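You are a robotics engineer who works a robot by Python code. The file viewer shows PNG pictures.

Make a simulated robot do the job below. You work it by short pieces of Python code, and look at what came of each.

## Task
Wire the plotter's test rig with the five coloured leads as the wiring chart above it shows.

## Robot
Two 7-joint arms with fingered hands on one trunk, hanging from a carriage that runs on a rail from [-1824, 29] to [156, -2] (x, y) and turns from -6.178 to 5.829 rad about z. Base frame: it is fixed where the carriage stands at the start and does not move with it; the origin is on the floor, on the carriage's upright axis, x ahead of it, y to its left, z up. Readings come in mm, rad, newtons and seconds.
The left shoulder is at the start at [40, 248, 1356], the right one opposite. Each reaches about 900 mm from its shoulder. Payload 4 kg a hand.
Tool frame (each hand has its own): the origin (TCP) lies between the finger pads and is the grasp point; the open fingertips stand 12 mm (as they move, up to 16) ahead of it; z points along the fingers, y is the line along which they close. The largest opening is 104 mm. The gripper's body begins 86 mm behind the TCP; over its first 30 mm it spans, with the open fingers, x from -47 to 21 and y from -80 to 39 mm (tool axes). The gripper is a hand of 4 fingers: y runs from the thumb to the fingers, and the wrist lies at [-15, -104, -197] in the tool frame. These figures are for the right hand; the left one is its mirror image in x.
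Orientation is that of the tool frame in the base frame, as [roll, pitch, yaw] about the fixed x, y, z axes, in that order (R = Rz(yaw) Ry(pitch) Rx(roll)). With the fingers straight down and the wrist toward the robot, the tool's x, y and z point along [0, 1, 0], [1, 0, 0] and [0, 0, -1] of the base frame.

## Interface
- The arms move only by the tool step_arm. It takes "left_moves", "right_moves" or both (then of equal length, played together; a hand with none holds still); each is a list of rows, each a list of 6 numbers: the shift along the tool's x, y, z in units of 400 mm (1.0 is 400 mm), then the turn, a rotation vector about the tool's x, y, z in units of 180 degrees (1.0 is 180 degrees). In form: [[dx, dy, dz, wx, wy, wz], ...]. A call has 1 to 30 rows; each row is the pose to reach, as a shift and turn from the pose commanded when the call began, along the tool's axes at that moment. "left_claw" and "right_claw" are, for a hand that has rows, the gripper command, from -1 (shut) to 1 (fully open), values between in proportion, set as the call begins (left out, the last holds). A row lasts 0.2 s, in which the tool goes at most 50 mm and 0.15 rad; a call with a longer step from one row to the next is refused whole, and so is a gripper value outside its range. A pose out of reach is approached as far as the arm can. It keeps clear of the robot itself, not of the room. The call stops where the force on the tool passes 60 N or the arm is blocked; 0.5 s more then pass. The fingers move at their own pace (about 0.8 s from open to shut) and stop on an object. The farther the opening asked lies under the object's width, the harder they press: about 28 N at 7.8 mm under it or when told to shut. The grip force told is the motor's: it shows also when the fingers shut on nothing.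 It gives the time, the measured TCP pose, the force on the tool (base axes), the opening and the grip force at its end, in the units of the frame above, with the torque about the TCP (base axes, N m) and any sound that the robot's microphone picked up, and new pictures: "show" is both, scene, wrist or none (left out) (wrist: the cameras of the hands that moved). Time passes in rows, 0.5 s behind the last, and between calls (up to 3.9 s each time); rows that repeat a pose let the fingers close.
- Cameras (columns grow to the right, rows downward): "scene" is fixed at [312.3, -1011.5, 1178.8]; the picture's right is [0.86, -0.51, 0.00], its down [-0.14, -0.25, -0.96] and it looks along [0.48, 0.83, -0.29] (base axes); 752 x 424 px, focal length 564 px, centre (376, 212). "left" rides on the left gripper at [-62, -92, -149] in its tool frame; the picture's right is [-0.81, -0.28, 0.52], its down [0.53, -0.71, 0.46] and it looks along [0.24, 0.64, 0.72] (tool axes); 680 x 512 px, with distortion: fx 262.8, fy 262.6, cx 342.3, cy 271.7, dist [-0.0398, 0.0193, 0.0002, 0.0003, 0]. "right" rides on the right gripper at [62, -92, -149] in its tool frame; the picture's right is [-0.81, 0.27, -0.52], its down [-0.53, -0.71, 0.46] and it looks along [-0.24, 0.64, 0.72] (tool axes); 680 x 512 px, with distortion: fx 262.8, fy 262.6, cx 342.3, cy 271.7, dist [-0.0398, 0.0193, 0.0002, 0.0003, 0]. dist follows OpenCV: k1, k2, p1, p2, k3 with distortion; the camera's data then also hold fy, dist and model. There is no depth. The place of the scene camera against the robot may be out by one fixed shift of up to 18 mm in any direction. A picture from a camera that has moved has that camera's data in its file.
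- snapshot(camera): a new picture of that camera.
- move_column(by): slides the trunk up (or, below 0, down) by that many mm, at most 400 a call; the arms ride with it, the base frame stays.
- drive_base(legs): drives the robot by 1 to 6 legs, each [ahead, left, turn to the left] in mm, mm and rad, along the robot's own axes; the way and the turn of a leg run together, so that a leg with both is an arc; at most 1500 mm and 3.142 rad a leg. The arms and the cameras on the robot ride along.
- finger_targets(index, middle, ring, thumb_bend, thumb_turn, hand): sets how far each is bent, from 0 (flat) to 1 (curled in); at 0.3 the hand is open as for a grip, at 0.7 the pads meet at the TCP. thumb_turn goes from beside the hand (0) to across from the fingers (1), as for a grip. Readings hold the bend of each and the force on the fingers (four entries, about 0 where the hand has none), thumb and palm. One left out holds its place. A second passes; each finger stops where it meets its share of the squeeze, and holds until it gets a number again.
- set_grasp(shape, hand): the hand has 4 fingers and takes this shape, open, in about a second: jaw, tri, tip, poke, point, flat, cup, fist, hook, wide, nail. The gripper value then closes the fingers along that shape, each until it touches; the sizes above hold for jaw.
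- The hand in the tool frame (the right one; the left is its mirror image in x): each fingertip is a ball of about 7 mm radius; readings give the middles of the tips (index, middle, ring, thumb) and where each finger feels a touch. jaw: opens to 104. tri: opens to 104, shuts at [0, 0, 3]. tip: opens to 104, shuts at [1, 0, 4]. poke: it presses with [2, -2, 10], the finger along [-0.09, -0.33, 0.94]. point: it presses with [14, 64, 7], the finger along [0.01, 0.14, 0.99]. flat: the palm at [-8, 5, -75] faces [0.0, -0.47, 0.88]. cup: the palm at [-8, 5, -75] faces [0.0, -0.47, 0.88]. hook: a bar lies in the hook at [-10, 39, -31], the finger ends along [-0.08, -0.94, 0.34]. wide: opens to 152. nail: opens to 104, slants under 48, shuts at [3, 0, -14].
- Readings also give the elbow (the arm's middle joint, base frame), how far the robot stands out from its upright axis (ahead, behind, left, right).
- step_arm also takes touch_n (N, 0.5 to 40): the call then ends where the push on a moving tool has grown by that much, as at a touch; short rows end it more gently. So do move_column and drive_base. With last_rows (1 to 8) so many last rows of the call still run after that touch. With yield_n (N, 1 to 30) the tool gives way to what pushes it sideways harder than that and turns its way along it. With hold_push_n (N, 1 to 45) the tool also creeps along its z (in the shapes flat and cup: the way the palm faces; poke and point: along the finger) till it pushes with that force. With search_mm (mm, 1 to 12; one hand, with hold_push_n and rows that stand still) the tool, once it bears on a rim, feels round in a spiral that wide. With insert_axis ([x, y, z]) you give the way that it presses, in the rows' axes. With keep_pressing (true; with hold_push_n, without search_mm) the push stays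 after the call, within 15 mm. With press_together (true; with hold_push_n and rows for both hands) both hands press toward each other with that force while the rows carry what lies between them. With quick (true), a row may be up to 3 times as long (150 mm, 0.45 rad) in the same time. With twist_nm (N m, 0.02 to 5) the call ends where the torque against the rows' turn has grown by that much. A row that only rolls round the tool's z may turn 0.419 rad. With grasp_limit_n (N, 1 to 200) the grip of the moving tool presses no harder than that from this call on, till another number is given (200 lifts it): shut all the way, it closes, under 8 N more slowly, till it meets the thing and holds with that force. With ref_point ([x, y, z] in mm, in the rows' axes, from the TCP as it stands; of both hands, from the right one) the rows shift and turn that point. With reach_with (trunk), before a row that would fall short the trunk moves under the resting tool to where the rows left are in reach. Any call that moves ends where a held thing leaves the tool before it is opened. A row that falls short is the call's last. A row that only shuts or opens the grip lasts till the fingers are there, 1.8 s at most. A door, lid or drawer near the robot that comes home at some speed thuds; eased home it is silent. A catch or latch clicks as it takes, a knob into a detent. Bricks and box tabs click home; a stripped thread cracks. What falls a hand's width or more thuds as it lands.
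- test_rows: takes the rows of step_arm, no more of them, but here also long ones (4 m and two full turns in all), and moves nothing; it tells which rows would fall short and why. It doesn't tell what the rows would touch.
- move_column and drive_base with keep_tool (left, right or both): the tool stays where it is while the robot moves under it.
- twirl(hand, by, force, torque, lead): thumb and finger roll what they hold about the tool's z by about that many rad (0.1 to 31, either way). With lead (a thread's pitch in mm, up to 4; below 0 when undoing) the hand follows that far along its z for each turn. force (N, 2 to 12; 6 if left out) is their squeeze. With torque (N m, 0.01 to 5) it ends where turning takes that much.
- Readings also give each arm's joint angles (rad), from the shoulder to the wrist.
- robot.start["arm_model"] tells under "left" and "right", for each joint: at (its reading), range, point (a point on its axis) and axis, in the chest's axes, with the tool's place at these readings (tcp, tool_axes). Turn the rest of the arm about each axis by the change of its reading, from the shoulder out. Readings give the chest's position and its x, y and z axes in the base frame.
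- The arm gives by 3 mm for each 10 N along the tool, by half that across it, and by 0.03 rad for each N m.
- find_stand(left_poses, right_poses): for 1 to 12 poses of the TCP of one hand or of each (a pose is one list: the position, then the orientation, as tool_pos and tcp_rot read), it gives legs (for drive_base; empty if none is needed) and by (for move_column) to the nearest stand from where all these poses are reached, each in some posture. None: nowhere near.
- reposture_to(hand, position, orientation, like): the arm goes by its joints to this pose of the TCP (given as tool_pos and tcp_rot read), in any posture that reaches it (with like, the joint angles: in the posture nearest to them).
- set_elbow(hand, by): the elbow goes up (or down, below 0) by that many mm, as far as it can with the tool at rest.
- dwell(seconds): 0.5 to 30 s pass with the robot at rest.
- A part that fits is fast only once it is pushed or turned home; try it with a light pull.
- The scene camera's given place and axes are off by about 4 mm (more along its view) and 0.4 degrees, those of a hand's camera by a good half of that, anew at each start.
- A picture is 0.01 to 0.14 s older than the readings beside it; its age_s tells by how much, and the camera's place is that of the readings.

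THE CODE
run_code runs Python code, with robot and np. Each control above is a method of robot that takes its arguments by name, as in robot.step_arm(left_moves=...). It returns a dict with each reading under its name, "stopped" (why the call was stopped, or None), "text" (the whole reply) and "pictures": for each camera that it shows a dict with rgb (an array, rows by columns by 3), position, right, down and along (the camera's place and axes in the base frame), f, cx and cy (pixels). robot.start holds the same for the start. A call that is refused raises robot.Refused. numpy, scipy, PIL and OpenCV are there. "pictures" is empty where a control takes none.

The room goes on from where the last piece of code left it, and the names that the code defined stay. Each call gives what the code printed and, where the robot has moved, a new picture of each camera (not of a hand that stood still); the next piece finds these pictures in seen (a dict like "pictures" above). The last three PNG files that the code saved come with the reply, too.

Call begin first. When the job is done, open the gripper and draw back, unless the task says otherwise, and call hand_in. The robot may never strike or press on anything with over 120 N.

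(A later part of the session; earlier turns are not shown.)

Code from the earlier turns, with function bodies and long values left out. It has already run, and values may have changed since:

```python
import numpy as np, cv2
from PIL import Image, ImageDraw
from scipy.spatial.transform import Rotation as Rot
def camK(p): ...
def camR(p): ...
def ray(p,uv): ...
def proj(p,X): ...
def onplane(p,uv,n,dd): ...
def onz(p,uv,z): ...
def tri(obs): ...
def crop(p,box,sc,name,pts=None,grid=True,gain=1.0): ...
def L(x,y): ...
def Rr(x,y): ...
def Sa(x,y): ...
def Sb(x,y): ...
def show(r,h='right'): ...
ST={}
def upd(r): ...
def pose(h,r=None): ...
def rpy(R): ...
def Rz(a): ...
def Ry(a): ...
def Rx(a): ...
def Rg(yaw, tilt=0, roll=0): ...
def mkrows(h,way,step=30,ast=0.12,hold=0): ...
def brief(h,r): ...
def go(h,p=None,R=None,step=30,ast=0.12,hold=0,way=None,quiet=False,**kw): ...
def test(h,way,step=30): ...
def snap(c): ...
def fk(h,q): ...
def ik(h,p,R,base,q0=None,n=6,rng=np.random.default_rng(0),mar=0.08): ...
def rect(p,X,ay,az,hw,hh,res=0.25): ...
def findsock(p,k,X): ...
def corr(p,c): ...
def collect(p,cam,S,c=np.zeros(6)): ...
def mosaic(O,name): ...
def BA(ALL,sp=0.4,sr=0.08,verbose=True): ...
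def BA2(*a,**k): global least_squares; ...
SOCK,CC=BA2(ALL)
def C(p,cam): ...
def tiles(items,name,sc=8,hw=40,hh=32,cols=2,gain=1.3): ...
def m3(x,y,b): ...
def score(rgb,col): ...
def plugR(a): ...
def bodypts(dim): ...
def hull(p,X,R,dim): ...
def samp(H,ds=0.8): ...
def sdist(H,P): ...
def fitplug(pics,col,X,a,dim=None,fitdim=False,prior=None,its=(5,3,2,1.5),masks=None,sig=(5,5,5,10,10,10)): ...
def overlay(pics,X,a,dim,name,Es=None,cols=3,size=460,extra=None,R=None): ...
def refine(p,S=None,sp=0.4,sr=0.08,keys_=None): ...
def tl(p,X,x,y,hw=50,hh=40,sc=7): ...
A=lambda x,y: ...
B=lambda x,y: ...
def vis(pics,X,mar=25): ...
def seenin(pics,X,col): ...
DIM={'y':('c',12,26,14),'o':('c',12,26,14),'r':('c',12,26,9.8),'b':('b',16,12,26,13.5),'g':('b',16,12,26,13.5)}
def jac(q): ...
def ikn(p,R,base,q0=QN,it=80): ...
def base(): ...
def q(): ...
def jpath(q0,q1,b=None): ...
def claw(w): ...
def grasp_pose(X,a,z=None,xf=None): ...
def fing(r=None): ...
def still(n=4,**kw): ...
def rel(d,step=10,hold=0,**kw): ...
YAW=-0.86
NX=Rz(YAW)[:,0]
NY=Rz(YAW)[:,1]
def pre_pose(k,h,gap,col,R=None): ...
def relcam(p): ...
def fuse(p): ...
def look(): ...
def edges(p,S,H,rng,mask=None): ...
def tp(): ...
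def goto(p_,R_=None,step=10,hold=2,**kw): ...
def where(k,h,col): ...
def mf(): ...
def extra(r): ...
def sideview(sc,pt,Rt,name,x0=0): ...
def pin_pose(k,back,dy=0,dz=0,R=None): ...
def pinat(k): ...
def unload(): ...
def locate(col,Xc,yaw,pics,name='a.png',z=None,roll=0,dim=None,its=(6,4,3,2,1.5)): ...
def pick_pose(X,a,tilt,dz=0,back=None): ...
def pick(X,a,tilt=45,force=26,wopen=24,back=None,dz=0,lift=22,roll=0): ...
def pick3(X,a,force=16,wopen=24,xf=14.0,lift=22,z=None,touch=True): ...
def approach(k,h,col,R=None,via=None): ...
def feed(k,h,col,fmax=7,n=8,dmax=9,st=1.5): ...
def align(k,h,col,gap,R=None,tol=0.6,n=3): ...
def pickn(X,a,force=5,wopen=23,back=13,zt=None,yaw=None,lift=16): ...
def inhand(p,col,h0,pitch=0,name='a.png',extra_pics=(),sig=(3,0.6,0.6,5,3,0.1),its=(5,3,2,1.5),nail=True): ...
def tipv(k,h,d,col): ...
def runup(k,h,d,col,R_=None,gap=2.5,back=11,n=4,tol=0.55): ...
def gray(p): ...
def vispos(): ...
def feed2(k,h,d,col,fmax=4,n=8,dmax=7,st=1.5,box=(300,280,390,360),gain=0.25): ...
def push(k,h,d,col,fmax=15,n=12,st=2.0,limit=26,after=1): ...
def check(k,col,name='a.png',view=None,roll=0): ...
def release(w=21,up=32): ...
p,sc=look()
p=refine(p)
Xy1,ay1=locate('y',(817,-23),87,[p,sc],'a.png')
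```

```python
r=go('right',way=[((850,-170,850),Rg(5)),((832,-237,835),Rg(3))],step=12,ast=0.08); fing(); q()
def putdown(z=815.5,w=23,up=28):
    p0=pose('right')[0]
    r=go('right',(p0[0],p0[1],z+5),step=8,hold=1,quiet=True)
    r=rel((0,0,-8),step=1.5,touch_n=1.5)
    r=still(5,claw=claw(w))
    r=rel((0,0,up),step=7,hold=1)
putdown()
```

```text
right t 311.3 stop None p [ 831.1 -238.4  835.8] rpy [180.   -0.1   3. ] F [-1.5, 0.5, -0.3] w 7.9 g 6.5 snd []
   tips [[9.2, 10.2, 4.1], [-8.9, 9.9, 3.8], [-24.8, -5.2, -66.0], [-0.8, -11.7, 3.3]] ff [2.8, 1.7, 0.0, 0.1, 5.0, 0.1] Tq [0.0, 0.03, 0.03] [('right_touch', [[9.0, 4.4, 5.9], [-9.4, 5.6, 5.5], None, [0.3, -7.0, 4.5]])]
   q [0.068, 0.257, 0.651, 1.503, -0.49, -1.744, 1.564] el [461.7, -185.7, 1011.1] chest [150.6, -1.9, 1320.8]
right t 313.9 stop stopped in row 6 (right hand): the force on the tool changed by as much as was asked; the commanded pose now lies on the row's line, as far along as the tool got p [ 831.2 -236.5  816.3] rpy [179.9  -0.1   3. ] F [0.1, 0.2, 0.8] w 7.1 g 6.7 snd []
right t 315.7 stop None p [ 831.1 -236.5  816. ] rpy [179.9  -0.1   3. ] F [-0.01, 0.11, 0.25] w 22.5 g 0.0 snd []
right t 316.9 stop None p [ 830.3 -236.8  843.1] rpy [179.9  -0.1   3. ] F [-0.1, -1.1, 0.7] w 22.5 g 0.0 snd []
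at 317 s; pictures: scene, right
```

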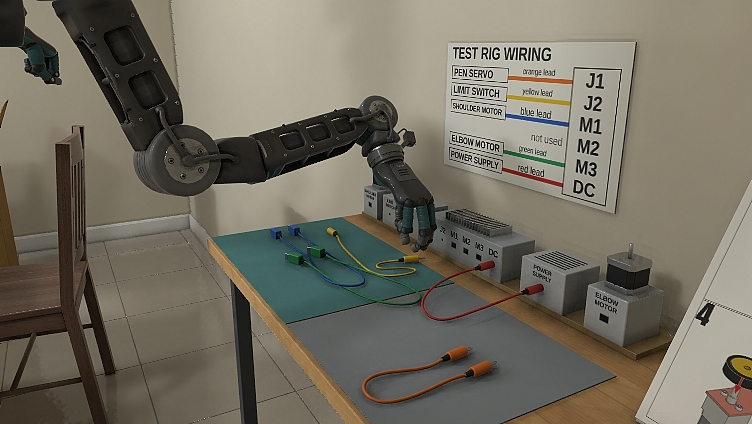

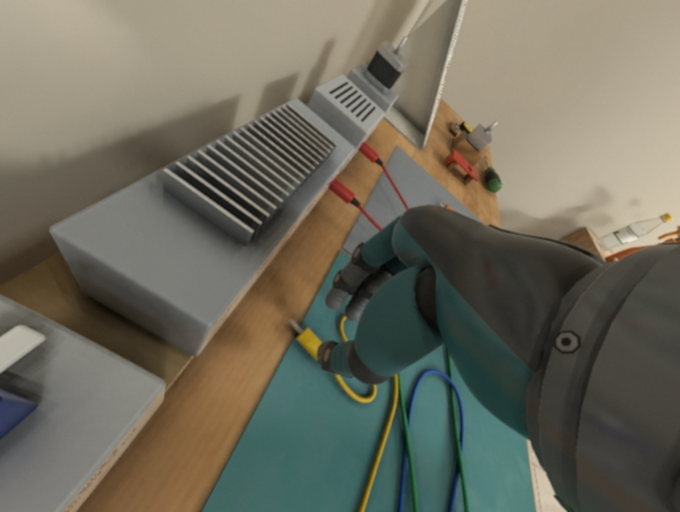

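```python
r=go('right',(775,-250,860),Rg(10),step=20,quiet=True)
r=upd(robot.set_grasp(shape='nail',hand='right')); r=still(4,claw=claw(23))
p,sc=look(); p=refine(p)
X,a=locate('y',onz(sc,(411,259),809.8),-12,[p,sc])
def topview(p,x0,x1,y0,y1,name,z=806,res=0.4,pts=None):
    xs=np.arange(x1,x0,-res); ys=np.arange(y1,y0,-res)
    G=np.stack(np.broadcast_arrays(xs[:,None],ys[None,:],z),-1).reshape(-1,3)
    Xc=(G-p['position'])@camR(p); K,dd=camK(p); zz=np.where(Xc[:,2]>20,Xc[:,2],np.nan); xn=Xc[:,0]/zz; yn=Xc[:,1]/zz; r2=xn**2+yn**2
    fr=1+dd[0]*r2+dd[1]*r2**2
    uv=np.nan_to_num(np.c_[K[0,0]*xn*fr+K[0,2],K[1,1]*yn*fr+K[1,2]],nan=-10).reshape(len(xs),len(ys),2).astype(np.float32)
    im=Image.fromarray(cv2.remap(p['rgb'],uv[...,0],uv[...,1],cv2.INTER_CUBIC)); d=ImageDraw.Draw(im)
    for x in range(-(-x0//50)*50,x1,50): d.line([(0,(x1-x)/res),(im.size[0],(x1-x)/res)],fill=(190,190,150)); d.text((2,(x1-x)/res),str(x),fill=(255,255,0))
    for y in range(-(-y0//50)*50,y1,50): d.line([((y1-y)/res,0),((y1-y)/res,im.size[1])],fill=(190,190,150)); d.text(((y1-y)/res+2,2),str(y),fill=(255,255,0))
    if name: im.save(name)
    return im
topview(sc,540,900,-640,90,'b.png',res=0.5)
```

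```text
right t 321.4 stop None p [ 775.5 -249.9  860.2] rpy [179.9  -0.3   9.5] F [0.06, -0.12, -0.1] w 22.2 g 0.0 snd []
plug front [ 843.81 -233.79  809.79] angles [-16.04   0.18  -0.05] [0.2, 0.17]
at 321 s; pictures: scene, right, a.png, b.png
```

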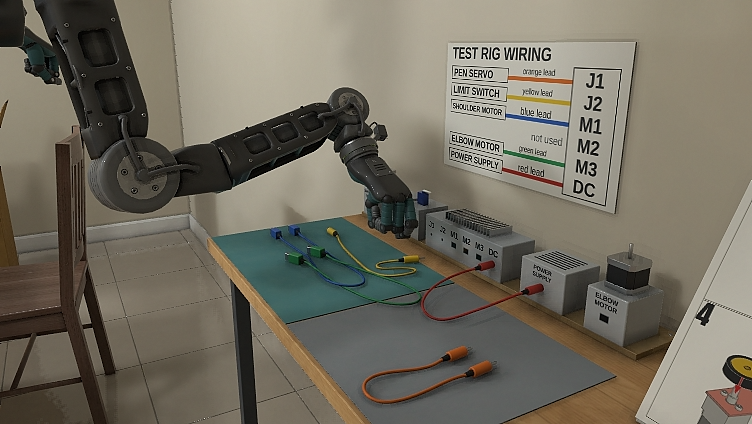

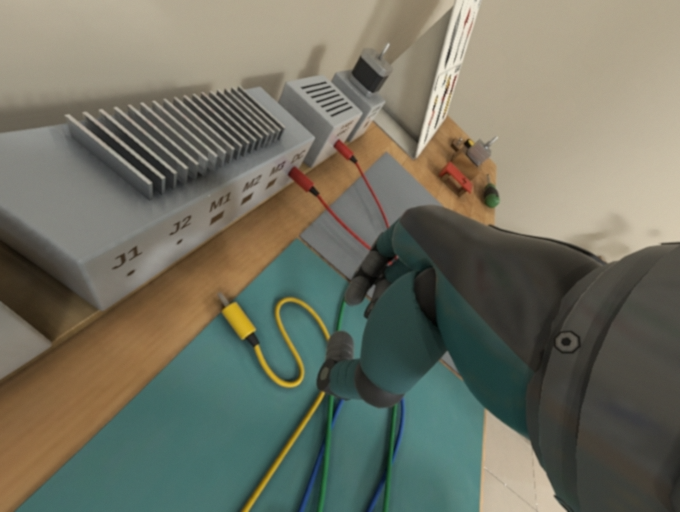

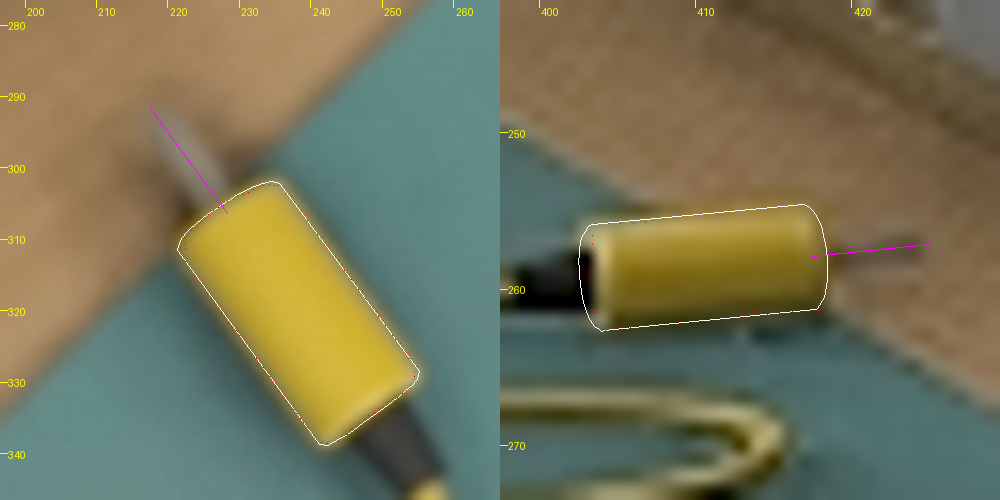

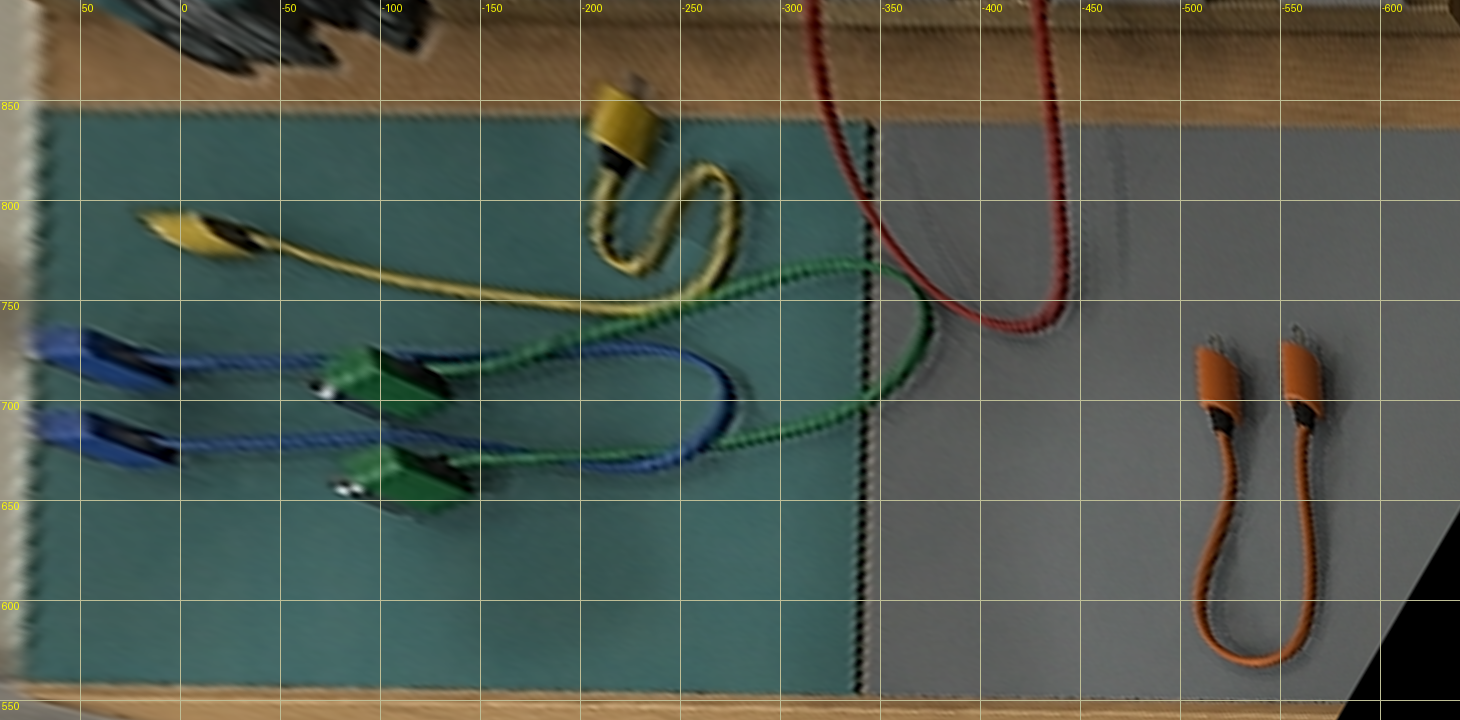

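```python
NP=np.array([3.4,-1.0,-13.5])
r=pickn(X,a,back=14)
r=go('right',(832,-236,822),Rg(YAW),step=10,hold=2,claw=-1,grasp_limit_n=14); fing()
r=upd(robot.dwell(seconds=1.5)); fing()
p,sc=look(); h,d=inhand(p,'y',(17.4,-1.8,-13.7),extra_pics=[sc])
```

```text
right t 324.7 stop None p [ 826.4 -230.6  802.4] rpy [179.6   0.  -16.2] F [0.42, 0.13, -0.45] w 22.6 g 0.1 snd []
   q [0.222, 0.241, 0.707, 1.265, -0.592, -1.796, 1.841] el [490.8, -150.9, 1025.6] chest [151.3, -2.3, 1320.5]
right t 326.6 stop stopped in row 6 (right hand): the force on the tool changed by as much as was asked; the commanded pose now lies on the row's line, as far along as the tool got p [ 825.7 -228.4  793.9] rpy [179.6   0.  -16.2] F [0.0, 0.1, 0.6] w 22.7 g 0.0 snd []
   tips [[3.3, 18.7, -13.8], [-9.1, -4.3, -47.0], [-24.6, -7.1, -55.5], [2.0, -18.4, -15.0]] ff [0.5, 0.0, 0.0, 0.0, 0.3, 0.0] Tq [-0.03, -0.01, 0.0] [('right_touch', [[5.6, 15.5, -7.3], None, None, [2.2, -19.0, -6.8]])]
   at [ 826.06 -228.79  794.49] aim [ 826.81 -229.94  796.3 ]
right t 329.0 stop None p [ 827.7 -231.8  794.8] rpy [179.6  -0.1 -16.2] F [0.18, -0.74, 2.57] w 7.6 g 4.9 snd []
   tips [[2.3, 10.0, -13.5], [-7.5, -3.0, -56.6], [-24.5, -5.3, -63.9], [2.6, -13.4, -14.9]] ff [6.9, 0.0, 0.1, 0.0, 4.7, 0.1] Tq [-0.02, 0.05, 0.02] [('right_touch', [[3.8, 7.2, -12.3], None, None, [3.5, -6.4, -14.3]])]
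right t 330.1 stop None p [ 826.4 -230.8  810.6] rpy [179.6   0.  -16.2] F [0.17, 0.0, -0.24] w 7.1 g 4.7 snd []
   tips [[2.2, 10.0, -13.0], [-7.5, -3.0, -56.6], [-24.5, -5.3, -63.9], [2.4, -12.7, -16.3]] ff [4.2, 0.0, 0.1, 0.0, 4.3, 0.0] Tq [0.01, -0.01, -0.02] [('right_touch', [[3.1, 4.3, -12.8], None, None, [2.9, -7.2, -14.8]])]
right t 331.6 stop None p [ 832.1 -235.   821.9] rpy [-179.6   -0.2   -1.1] F [0.19, 0.14, -0.17] w 4.8 g 13.6 snd []
   tips [[8.0, 7.6, -13.0], [-7.7, -1.4, -59.0], [-24.8, -3.7, -66.0], [0.5, -12.6, -14.5]] ff [11.3, 0.2, 0.0, 0.1, 12.1, 0.0] Tq [0.0, 0.02, -0.05] [('right_touch', [[6.1, 4.8, -13.1], None, None, [2.7, -7.3, -14.6]])]
   tips [[4.1, 8.2, -12.9], [-7.7, -1.4, -59.0], [-24.8, -3.7, -66.0], [3.9, -12.0, -15.3]] ff [13.4, 0.0, 0.0, 0.0, 13.8, 0.0] Tq [0.02, 0.0, 0.01] [('right_touch', [[3.9, 3.6, -12.4], None, None, [3.1, -8.0, -14.1]])]
in tool [ 18.52  -1.67 -13.67] dir deg y,z [0.9  0.03] [0.19]
at 333 s; pictures: scene, right, a.png
```

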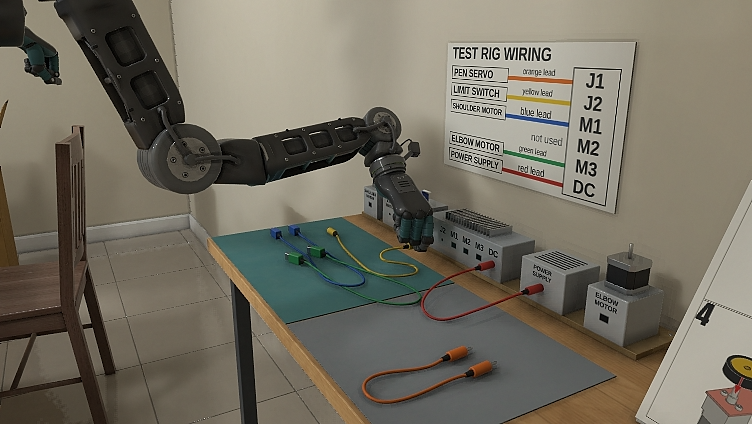

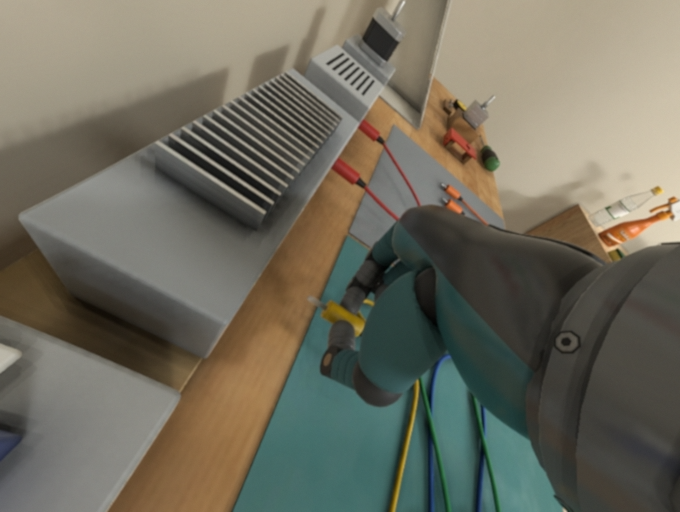

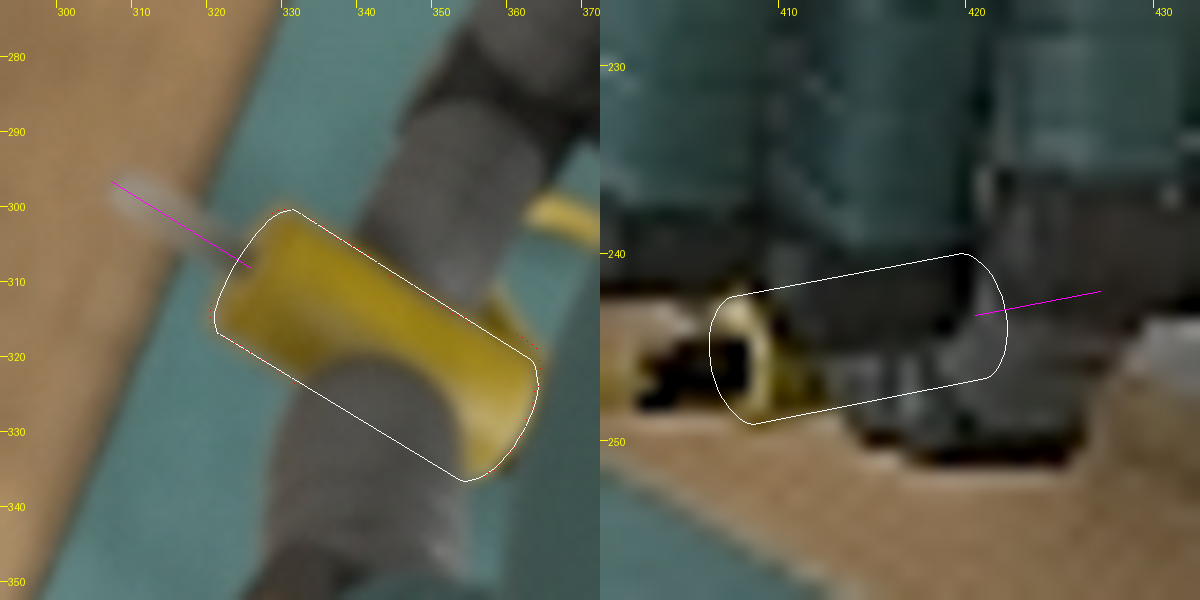

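```python
v=runup('J2',h,d,'y'); fing()
v=feed2('J2',h,d,'y',fmax=2.2,n=9,dmax=9)
```

```text
start [-13.45  -0.48  -0.18]
   run [array([-4.86, -0.22, -0.55]), array([-3.01, -0.62, -0.78])] [-0.1, 0.3, -0.7]
   run [array([-6.35,  0.04, -0.07]), array([-1.54,  1.02, -1.25])] [-0.1, -0.1, 0.4]
   run [array([-5.16, -0.99, -0.03]), array([-1.89, -0.63,  1.02])] [-0.1, -0.1, 0.0]
   run [array([-6.78,  0.5 , -2.04]), array([-2.18,  0.29, -1.69])] [0.0, -0.6, 0.1]
   tips [[3.0, 8.4, -14.4], [-7.7, -1.4, -59.0], [-24.8, -3.7, -66.0], [3.7, -13.2, -13.6]] ff [12.2, 0.0, 0.0, 0.1, 11.9, 0.1] Tq [0.03, -0.01, 0.0] [('right_touch', [[3.9, 2.9, -11.9], None, None, [4.9, -7.9, -14.2]])]
0 tip [-1.67  0.61 -0.61] F [-0.13  0.06 -0.02] w 5.2 g 14.3 None None
1 tip [ 0.79  0.39 -0.22] F [-0.09 -0.29 -0.39] w 5.2 g 14.3 None None
2 tip [ 1.23  0.26 -0.16] F [-1.88 -0.16  0.16] w 5.2 g 14.3 None None
3 tip [ 1.33 -0.42 -0.95] F [-4.39 -0.31  0.27] w 5.2 g 14.1 None None
   tips [[3.0, 8.4, -14.4], [-7.7, -1.4, -59.0], [-24.8, -3.7, -66.0], [3.0, -12.7, -14.8]] ff [12.8, 0.0, 0.1, 0.0, 11.7, 0.0] Tq [0.0, -0.07, -0.02] [('right_touch', [[3.8, 4.0, -13.0], None, None, [2.8, -7.6, -13.4]])]
at 351 s; pictures: scene, right, a.png
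```

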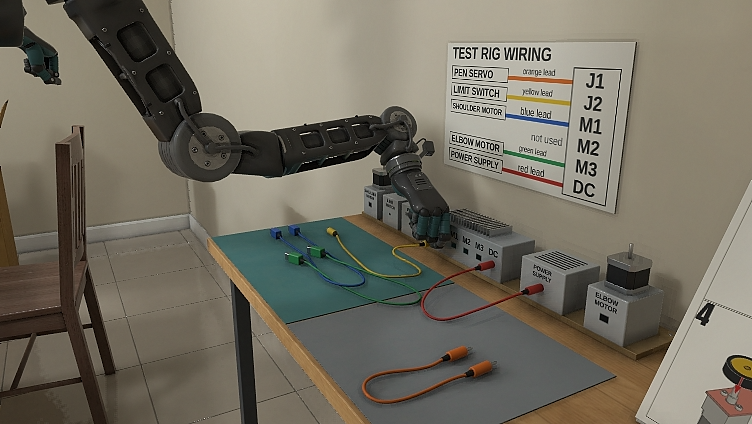

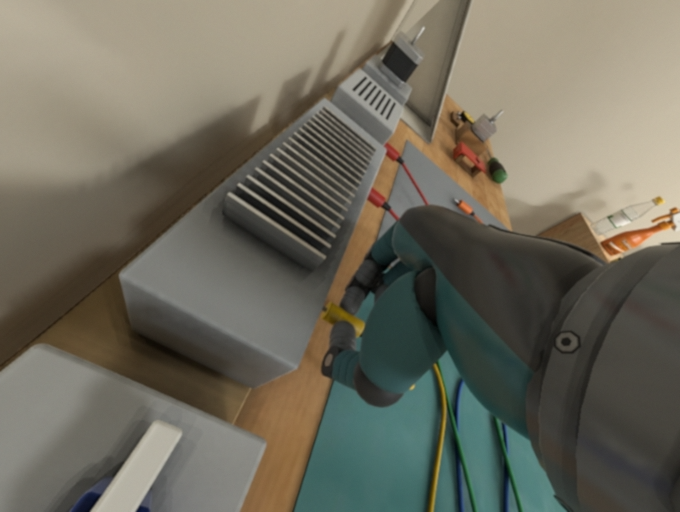

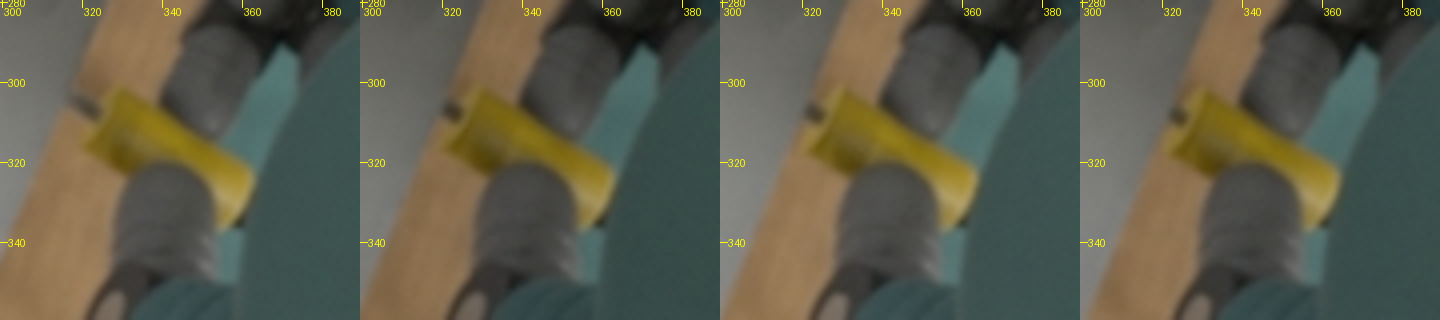

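```python
r=rel(-NX*16,step=3,hold=2,quiet=True)
p,sc=look(); h,d=inhand(p,'y',(18.2,-2.0,-13.5),extra_pics=[sc],name='b.png')
def probe(k,h,d,col,off,dok=4.0,fstop=1.6,verbose=True):
    off=np.array(off,float); v=tipv(k,h,d,col)
    if v[0]>-2:
        F_=np.array(ST.get('right_mean force',ST['right_force']))
        r=rel(-NX*(v[0]+4.5+max(0,-F_@NX)*0.6),step=2.5,hold=1,quiet=True); v=tipv(k,h,d,col)
    r=rel(NX*(-3.5-v[0])+NY*(off[0]-v[1])+np.array([0,0,off[1]-v[2]]),step=2.5,hold=1,quiet=True); vs=[]
    for i in range(10):
        v=tipv(k,h,d,col); g=0.45 if v[0]<-0.5 else 0.0
        r=rel(NX*1.3+NY*np.clip((off[0]-v[1])*g,-.6,.6)+np.array([0,0,np.clip((off[1]-v[2])*g,-.6,.6)]),step=1.5,hold=3,quiet=True)
        v=tipv(k,h,d,col); vs.append(v); F_=np.array(r.get('right_mean force',r['right_force']))
        if r['stopped']: print(r['stopped']); return None
        if -F_@NX>fstop or v[0]>dok: break
    print('probe',off,'-> depth',round(v[0],2),'lat',np.mean(vs[-3:],0)[1:],'F',F_,'g',r['right_grip_force']); return v[0]+0.15*(F_@NX)
for off in [(0.6,0.9),(-0.6,-1.2),(1.0,-0.6),(-1.0,0.6)]:
    dep=probe('J2',h,d,'y',off)
    if dep is None or dep>2.6: break
fing()
```

```text
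in tool [ 18.55  -2.51 -13.18] dir deg y,z [-0.06 -0.09] [0.19]
probe [0.6 0.9] -> depth 1.46 lat [0.98 1.36] F [-1.7  -0.3   0.04] g 14.2
probe [-0.6 -1.2] -> depth 1.58 lat [-1.54 -1.01] F [-2.74 -0.01  0.12] g 13.6
probe [ 1.  -0.6] -> depth 1.59 lat [ 0.73 -0.5 ] F [-3.07  0.25  0.64] g 14.7
probe [-1.   0.6] -> depth 2.78 lat [-0.61  0.33] F [-3.3   0.02  0.17] g 13.9
   tips [[4.0, 7.2, -13.5], [-7.7, -1.4, -59.0], [-24.8, -3.7, -66.0], [2.1, -11.5, -15.7]] ff [12.2, 0.0, 0.1, 0.0, 11.8, 0.0] Tq [0.0, -0.05, -0.05] [('right_touch', [[2.0, 4.4, -12.5], None, None, [2.4, -7.0, -11.7]])]
at 379 s; pictures: scene, b.png
```

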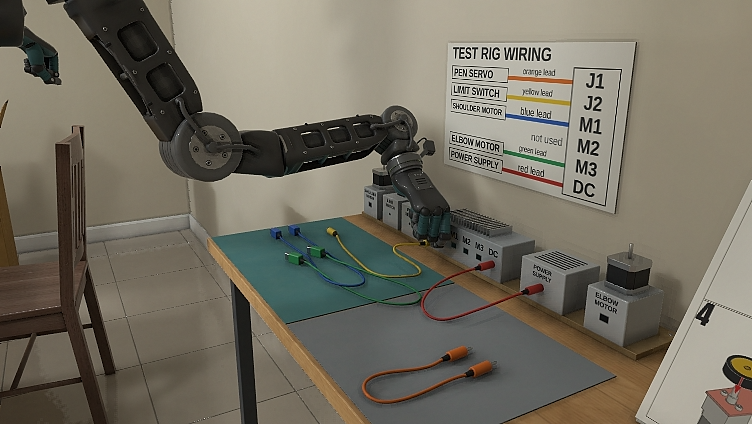

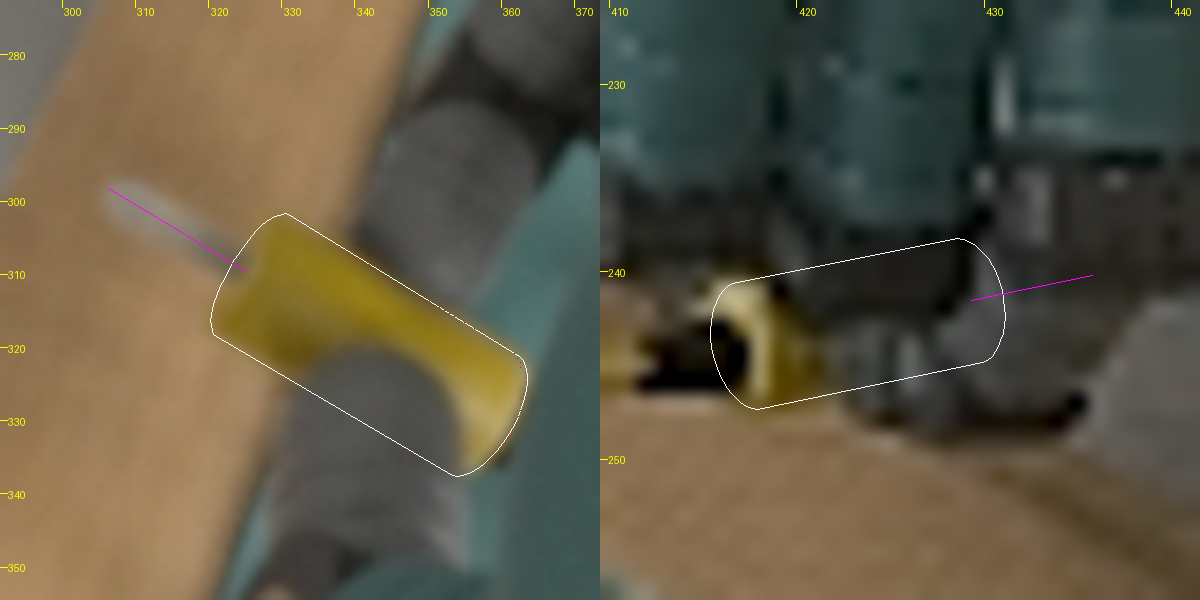

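```python
v=feed2('J2',h,d,'y',fmax=6,n=4,dmax=9)
```

```text
0 tip [ 2.41 -0.67 -1.08] F [-4.87 -0.89  0.77] w 5.1 g 14.2 None None
1 tip [ 2.85 -1.17 -1.08] F [-6.83 -0.32  1.09] w 5.1 g 13.9 None None
   tips [[4.0, 7.2, -13.5], [-7.7, -1.4, -59.0], [-24.8, -3.7, -66.0], [2.1, -11.5, -15.7]] ff [12.3, 0.0, 0.0, 0.0, 11.9, 0.0] Tq [0.01, -0.07, 0.0] [('right_touch', [[3.8, 3.9, -12.2], None, None, [0.1, -7.2, -12.4]])]
at 380 s; pictures: scene, a.png
```

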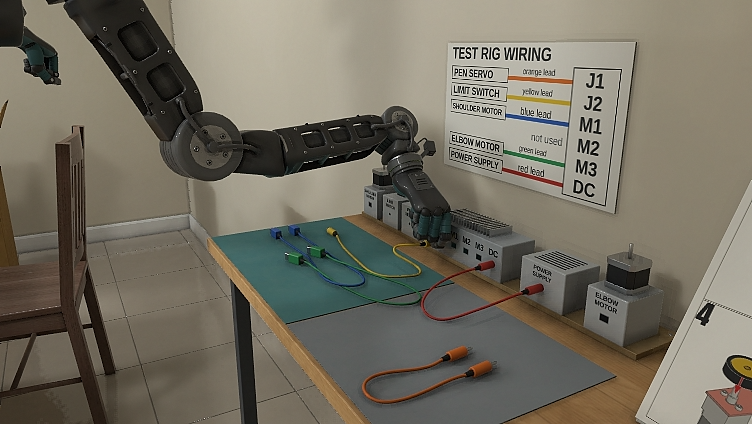

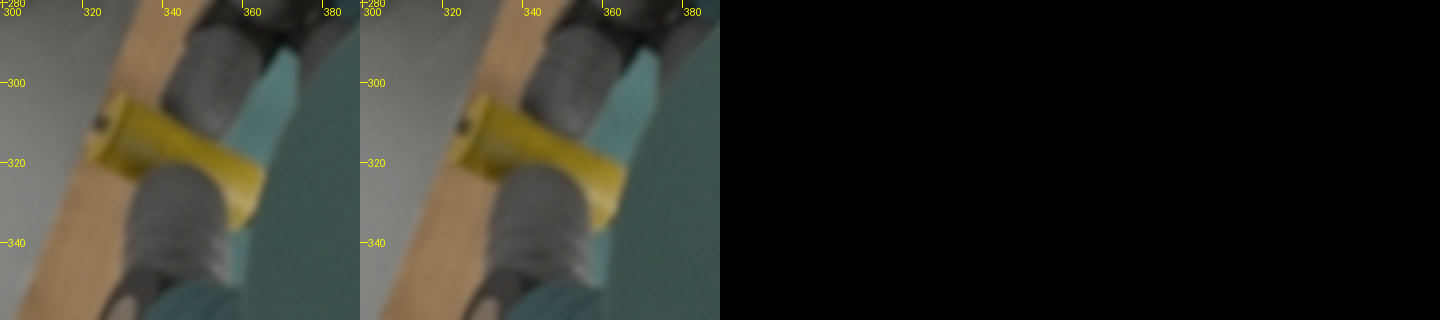

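```python
r=rel(-NX*20,step=3,hold=2,quiet=True)
p,sc=look(); h,d=inhand(p,'y',(17.8,-2.3,-13.2),extra_pics=[sc],name='b.png')
for off in [(0,6),(6,0)]:
    dep=probe('J2',h,d,'y',off,fstop=1.2)
r=rel(-NX*18,step=3,hold=2,quiet=True); fing()
```

```text
in tool [ 17.8   -3.19 -12.88] dir deg y,z [-2.74  0.62] [0.15]
probe [0. 6.] -> depth 4.38 lat [0.36 5.08] F [-1.35  1.36 -0.54] g 14.2
probe [6. 0.] -> depth 1.27 lat [5.24 0.72] F [-2.18  0.16  0.55] g 14.0
   tips [[4.0, 7.2, -13.5], [-7.7, -1.4, -59.0], [-24.8, -3.7, -66.0], [3.0, -13.5, -15.3]] ff [11.2, 0.0, 0.1, 0.0, 11.4, 0.1] Tq [0.0, -0.01, 0.02] [('right_touch', [[2.6, 4.2, -11.5], None, None, [4.2, -8.2, -11.8]])]
at 398 s; pictures: scene, right, b.png
```

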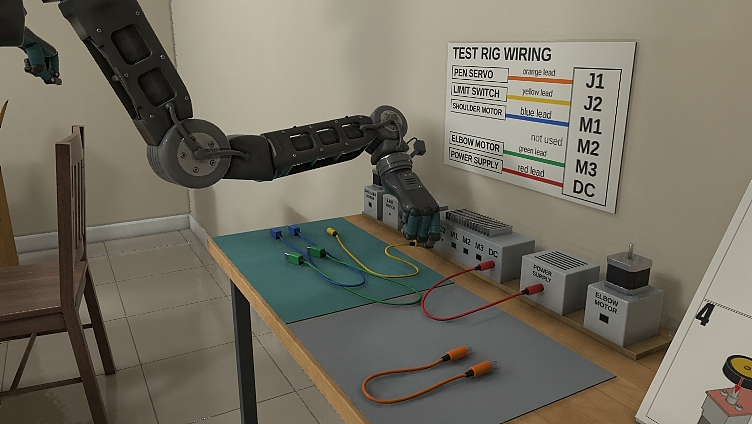

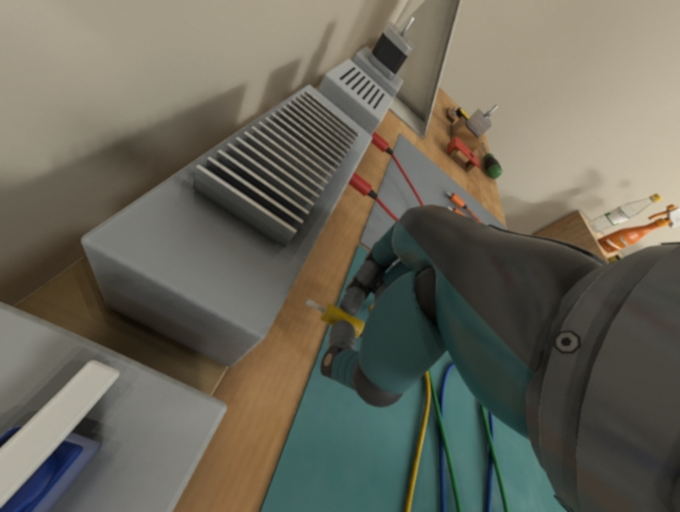

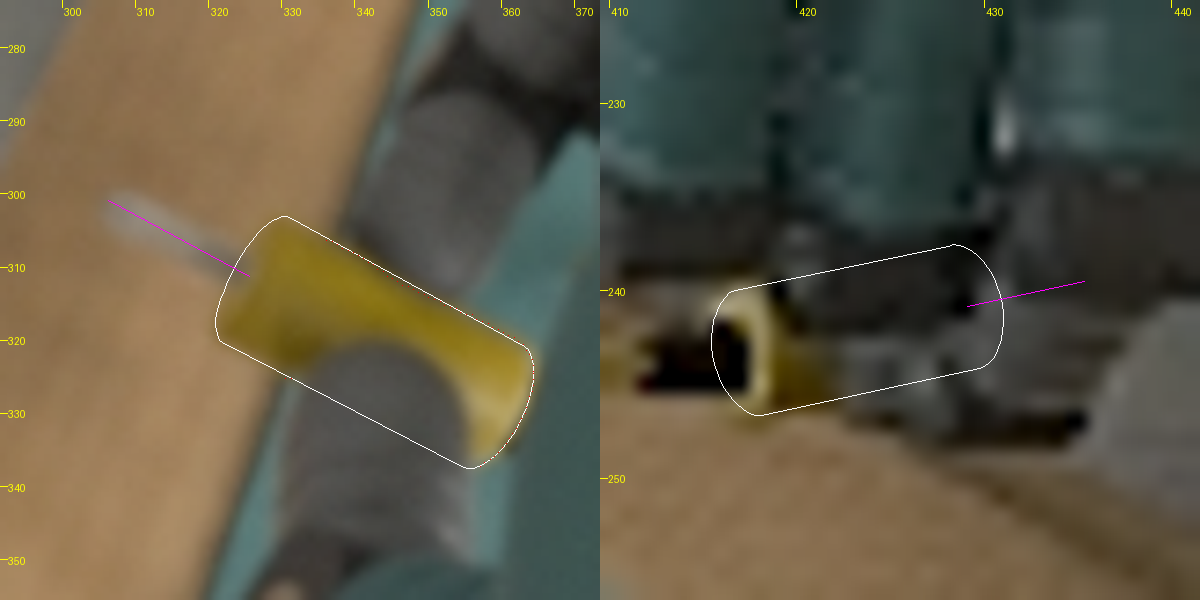

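```python
r=upd(robot.set_elbow(hand='right',by=50)); q()
print(test('right',[((825,-250,830),Rg(-50))]))
r=go('right',(825,-250,830),Rg(-50),step=12,ast=0.1,hold=2); fing()
p,sc=look(); pt,Rt=p['tool']
overlay([p,sc],pt+Rt@h,None,DIM['y'],'a.png',size=700,R=Rt@Rot.from_rotvec(np.cross([1,0,0],d)).as_matrix())
```

```text
q [-0.063, 0.67, 0.239, 1.374, 0.093, -1.813, 2.026] el [515.8, -278.4, 1070.1] chest [150.8, -2.0, 1321.1]
every row is in reach
right fingertips at the last pose, as now bent (base frame): [[823.0, -259.0, 844.0], [823.0, -244.0, 889.0], [814.0, -229.0, 896.0], [838.0, -246.0, 845.0]]
right t 401.7 stop None p [ 827.6 -250.3  828.4] rpy [179.7  -0.2 -50.1] F [-0.65, -0.14, -0.04] w 4.7 g 14.6 snd []
   tips [[4.0, 7.2, -13.5], [-7.7, -1.4, -59.0], [-24.8, -3.7, -66.0], [2.1, -12.8, -15.2]] ff [12.1, 0.0, 0.0, 0.1, 12.4, 0.0] Tq [0.01, 0.01, -0.01] [('right_touch', [[2.2, 3.2, -11.1], None, None, [2.3, -8.5, -11.9]])]
at 402 s; pictures: scene, right, a.png
```

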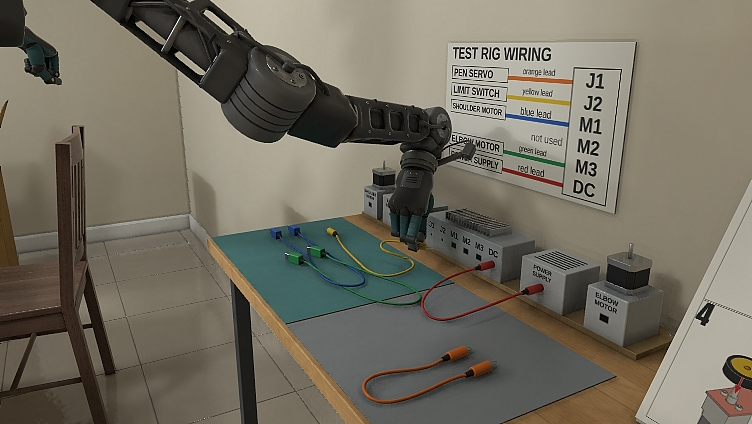

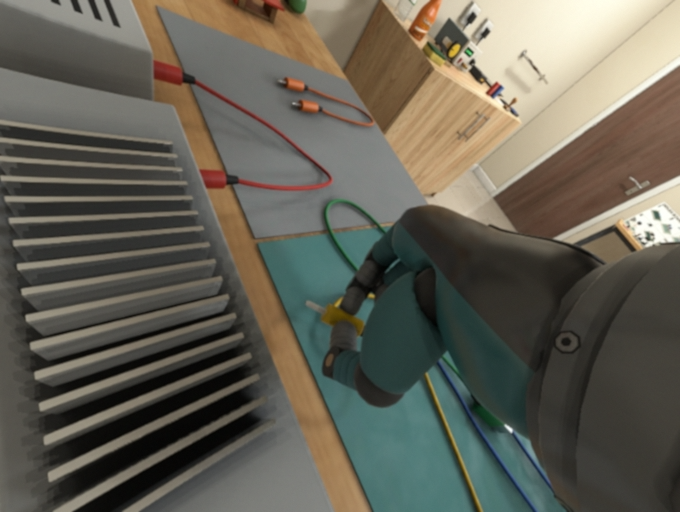

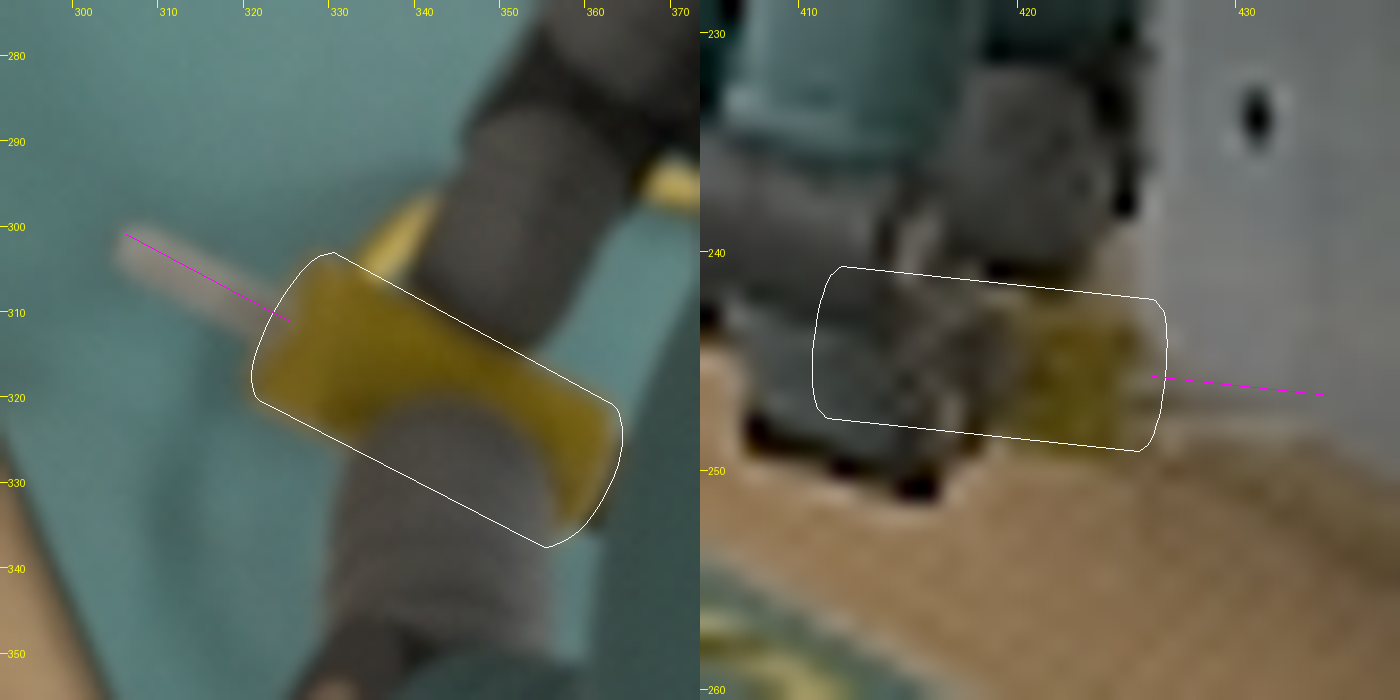

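```python
r=go('right',(835,-238,826),Rg(YAW),step=12,ast=0.1,hold=2); fing()
p,sc=look(); h2,d2=inhand(p,'y',(17.8,-2.8,-12.9),extra_pics=[sc],name='b.png')
r=go('right',(852,-238,826),Rg(YAW),step=8,hold=1,quiet=True)
dep=probe('J2',h,d,'y',(1.3,4.0),fstop=1.6,dok=6); fing()
p,sc=look(); crop(p,(295,280,385,360),8,'a.png',gain=1.3); crop(sc,(410,215,470,265),12,'c.png',gain=1.5,pts=proj(sc,SOCK['J2']))
```

```text
right t 404.0 stop None p [ 834.9 -239.   828.5] rpy [-179.7   -0.2   -1. ] F [0.26, 0.59, -0.31] w 4.7 g 13.9 snd []
   tips [[4.0, 7.2, -13.5], [-7.7, -1.4, -59.0], [-24.8, -3.7, -66.0], [2.1, -12.8, -15.2]] ff [12.2, 0.0, 0.0, 0.1, 12.4, 0.0] Tq [-0.01, -0.04, -0.04] [('right_touch', [[1.7, 4.5, -10.8], None, None, [2.2, -7.7, -11.6]])]
in tool [ 18.11  -3.49 -12.71] dir deg y,z [-2.93  0.71] [0.17]
probe [1.3 4. ] -> depth 4.47 lat [1.96 4.32] F [-2.61 -0.34  0.43] g 14.0
   tips [[4.0, 7.2, -13.5], [-7.7, -1.4, -59.0], [-24.8, -3.7, -66.0], [3.5, -11.9, -15.4]] ff [12.4, 0.0, 0.1, 0.1, 12.0, 0.0] Tq [0.04, -0.05, -0.03] [('right_touch', [[2.4, 3.9, -12.1], None, None, [2.4, -6.7, -11.9]])]
at 412 s; pictures: scene, right, b.png, a.png, c.png
```

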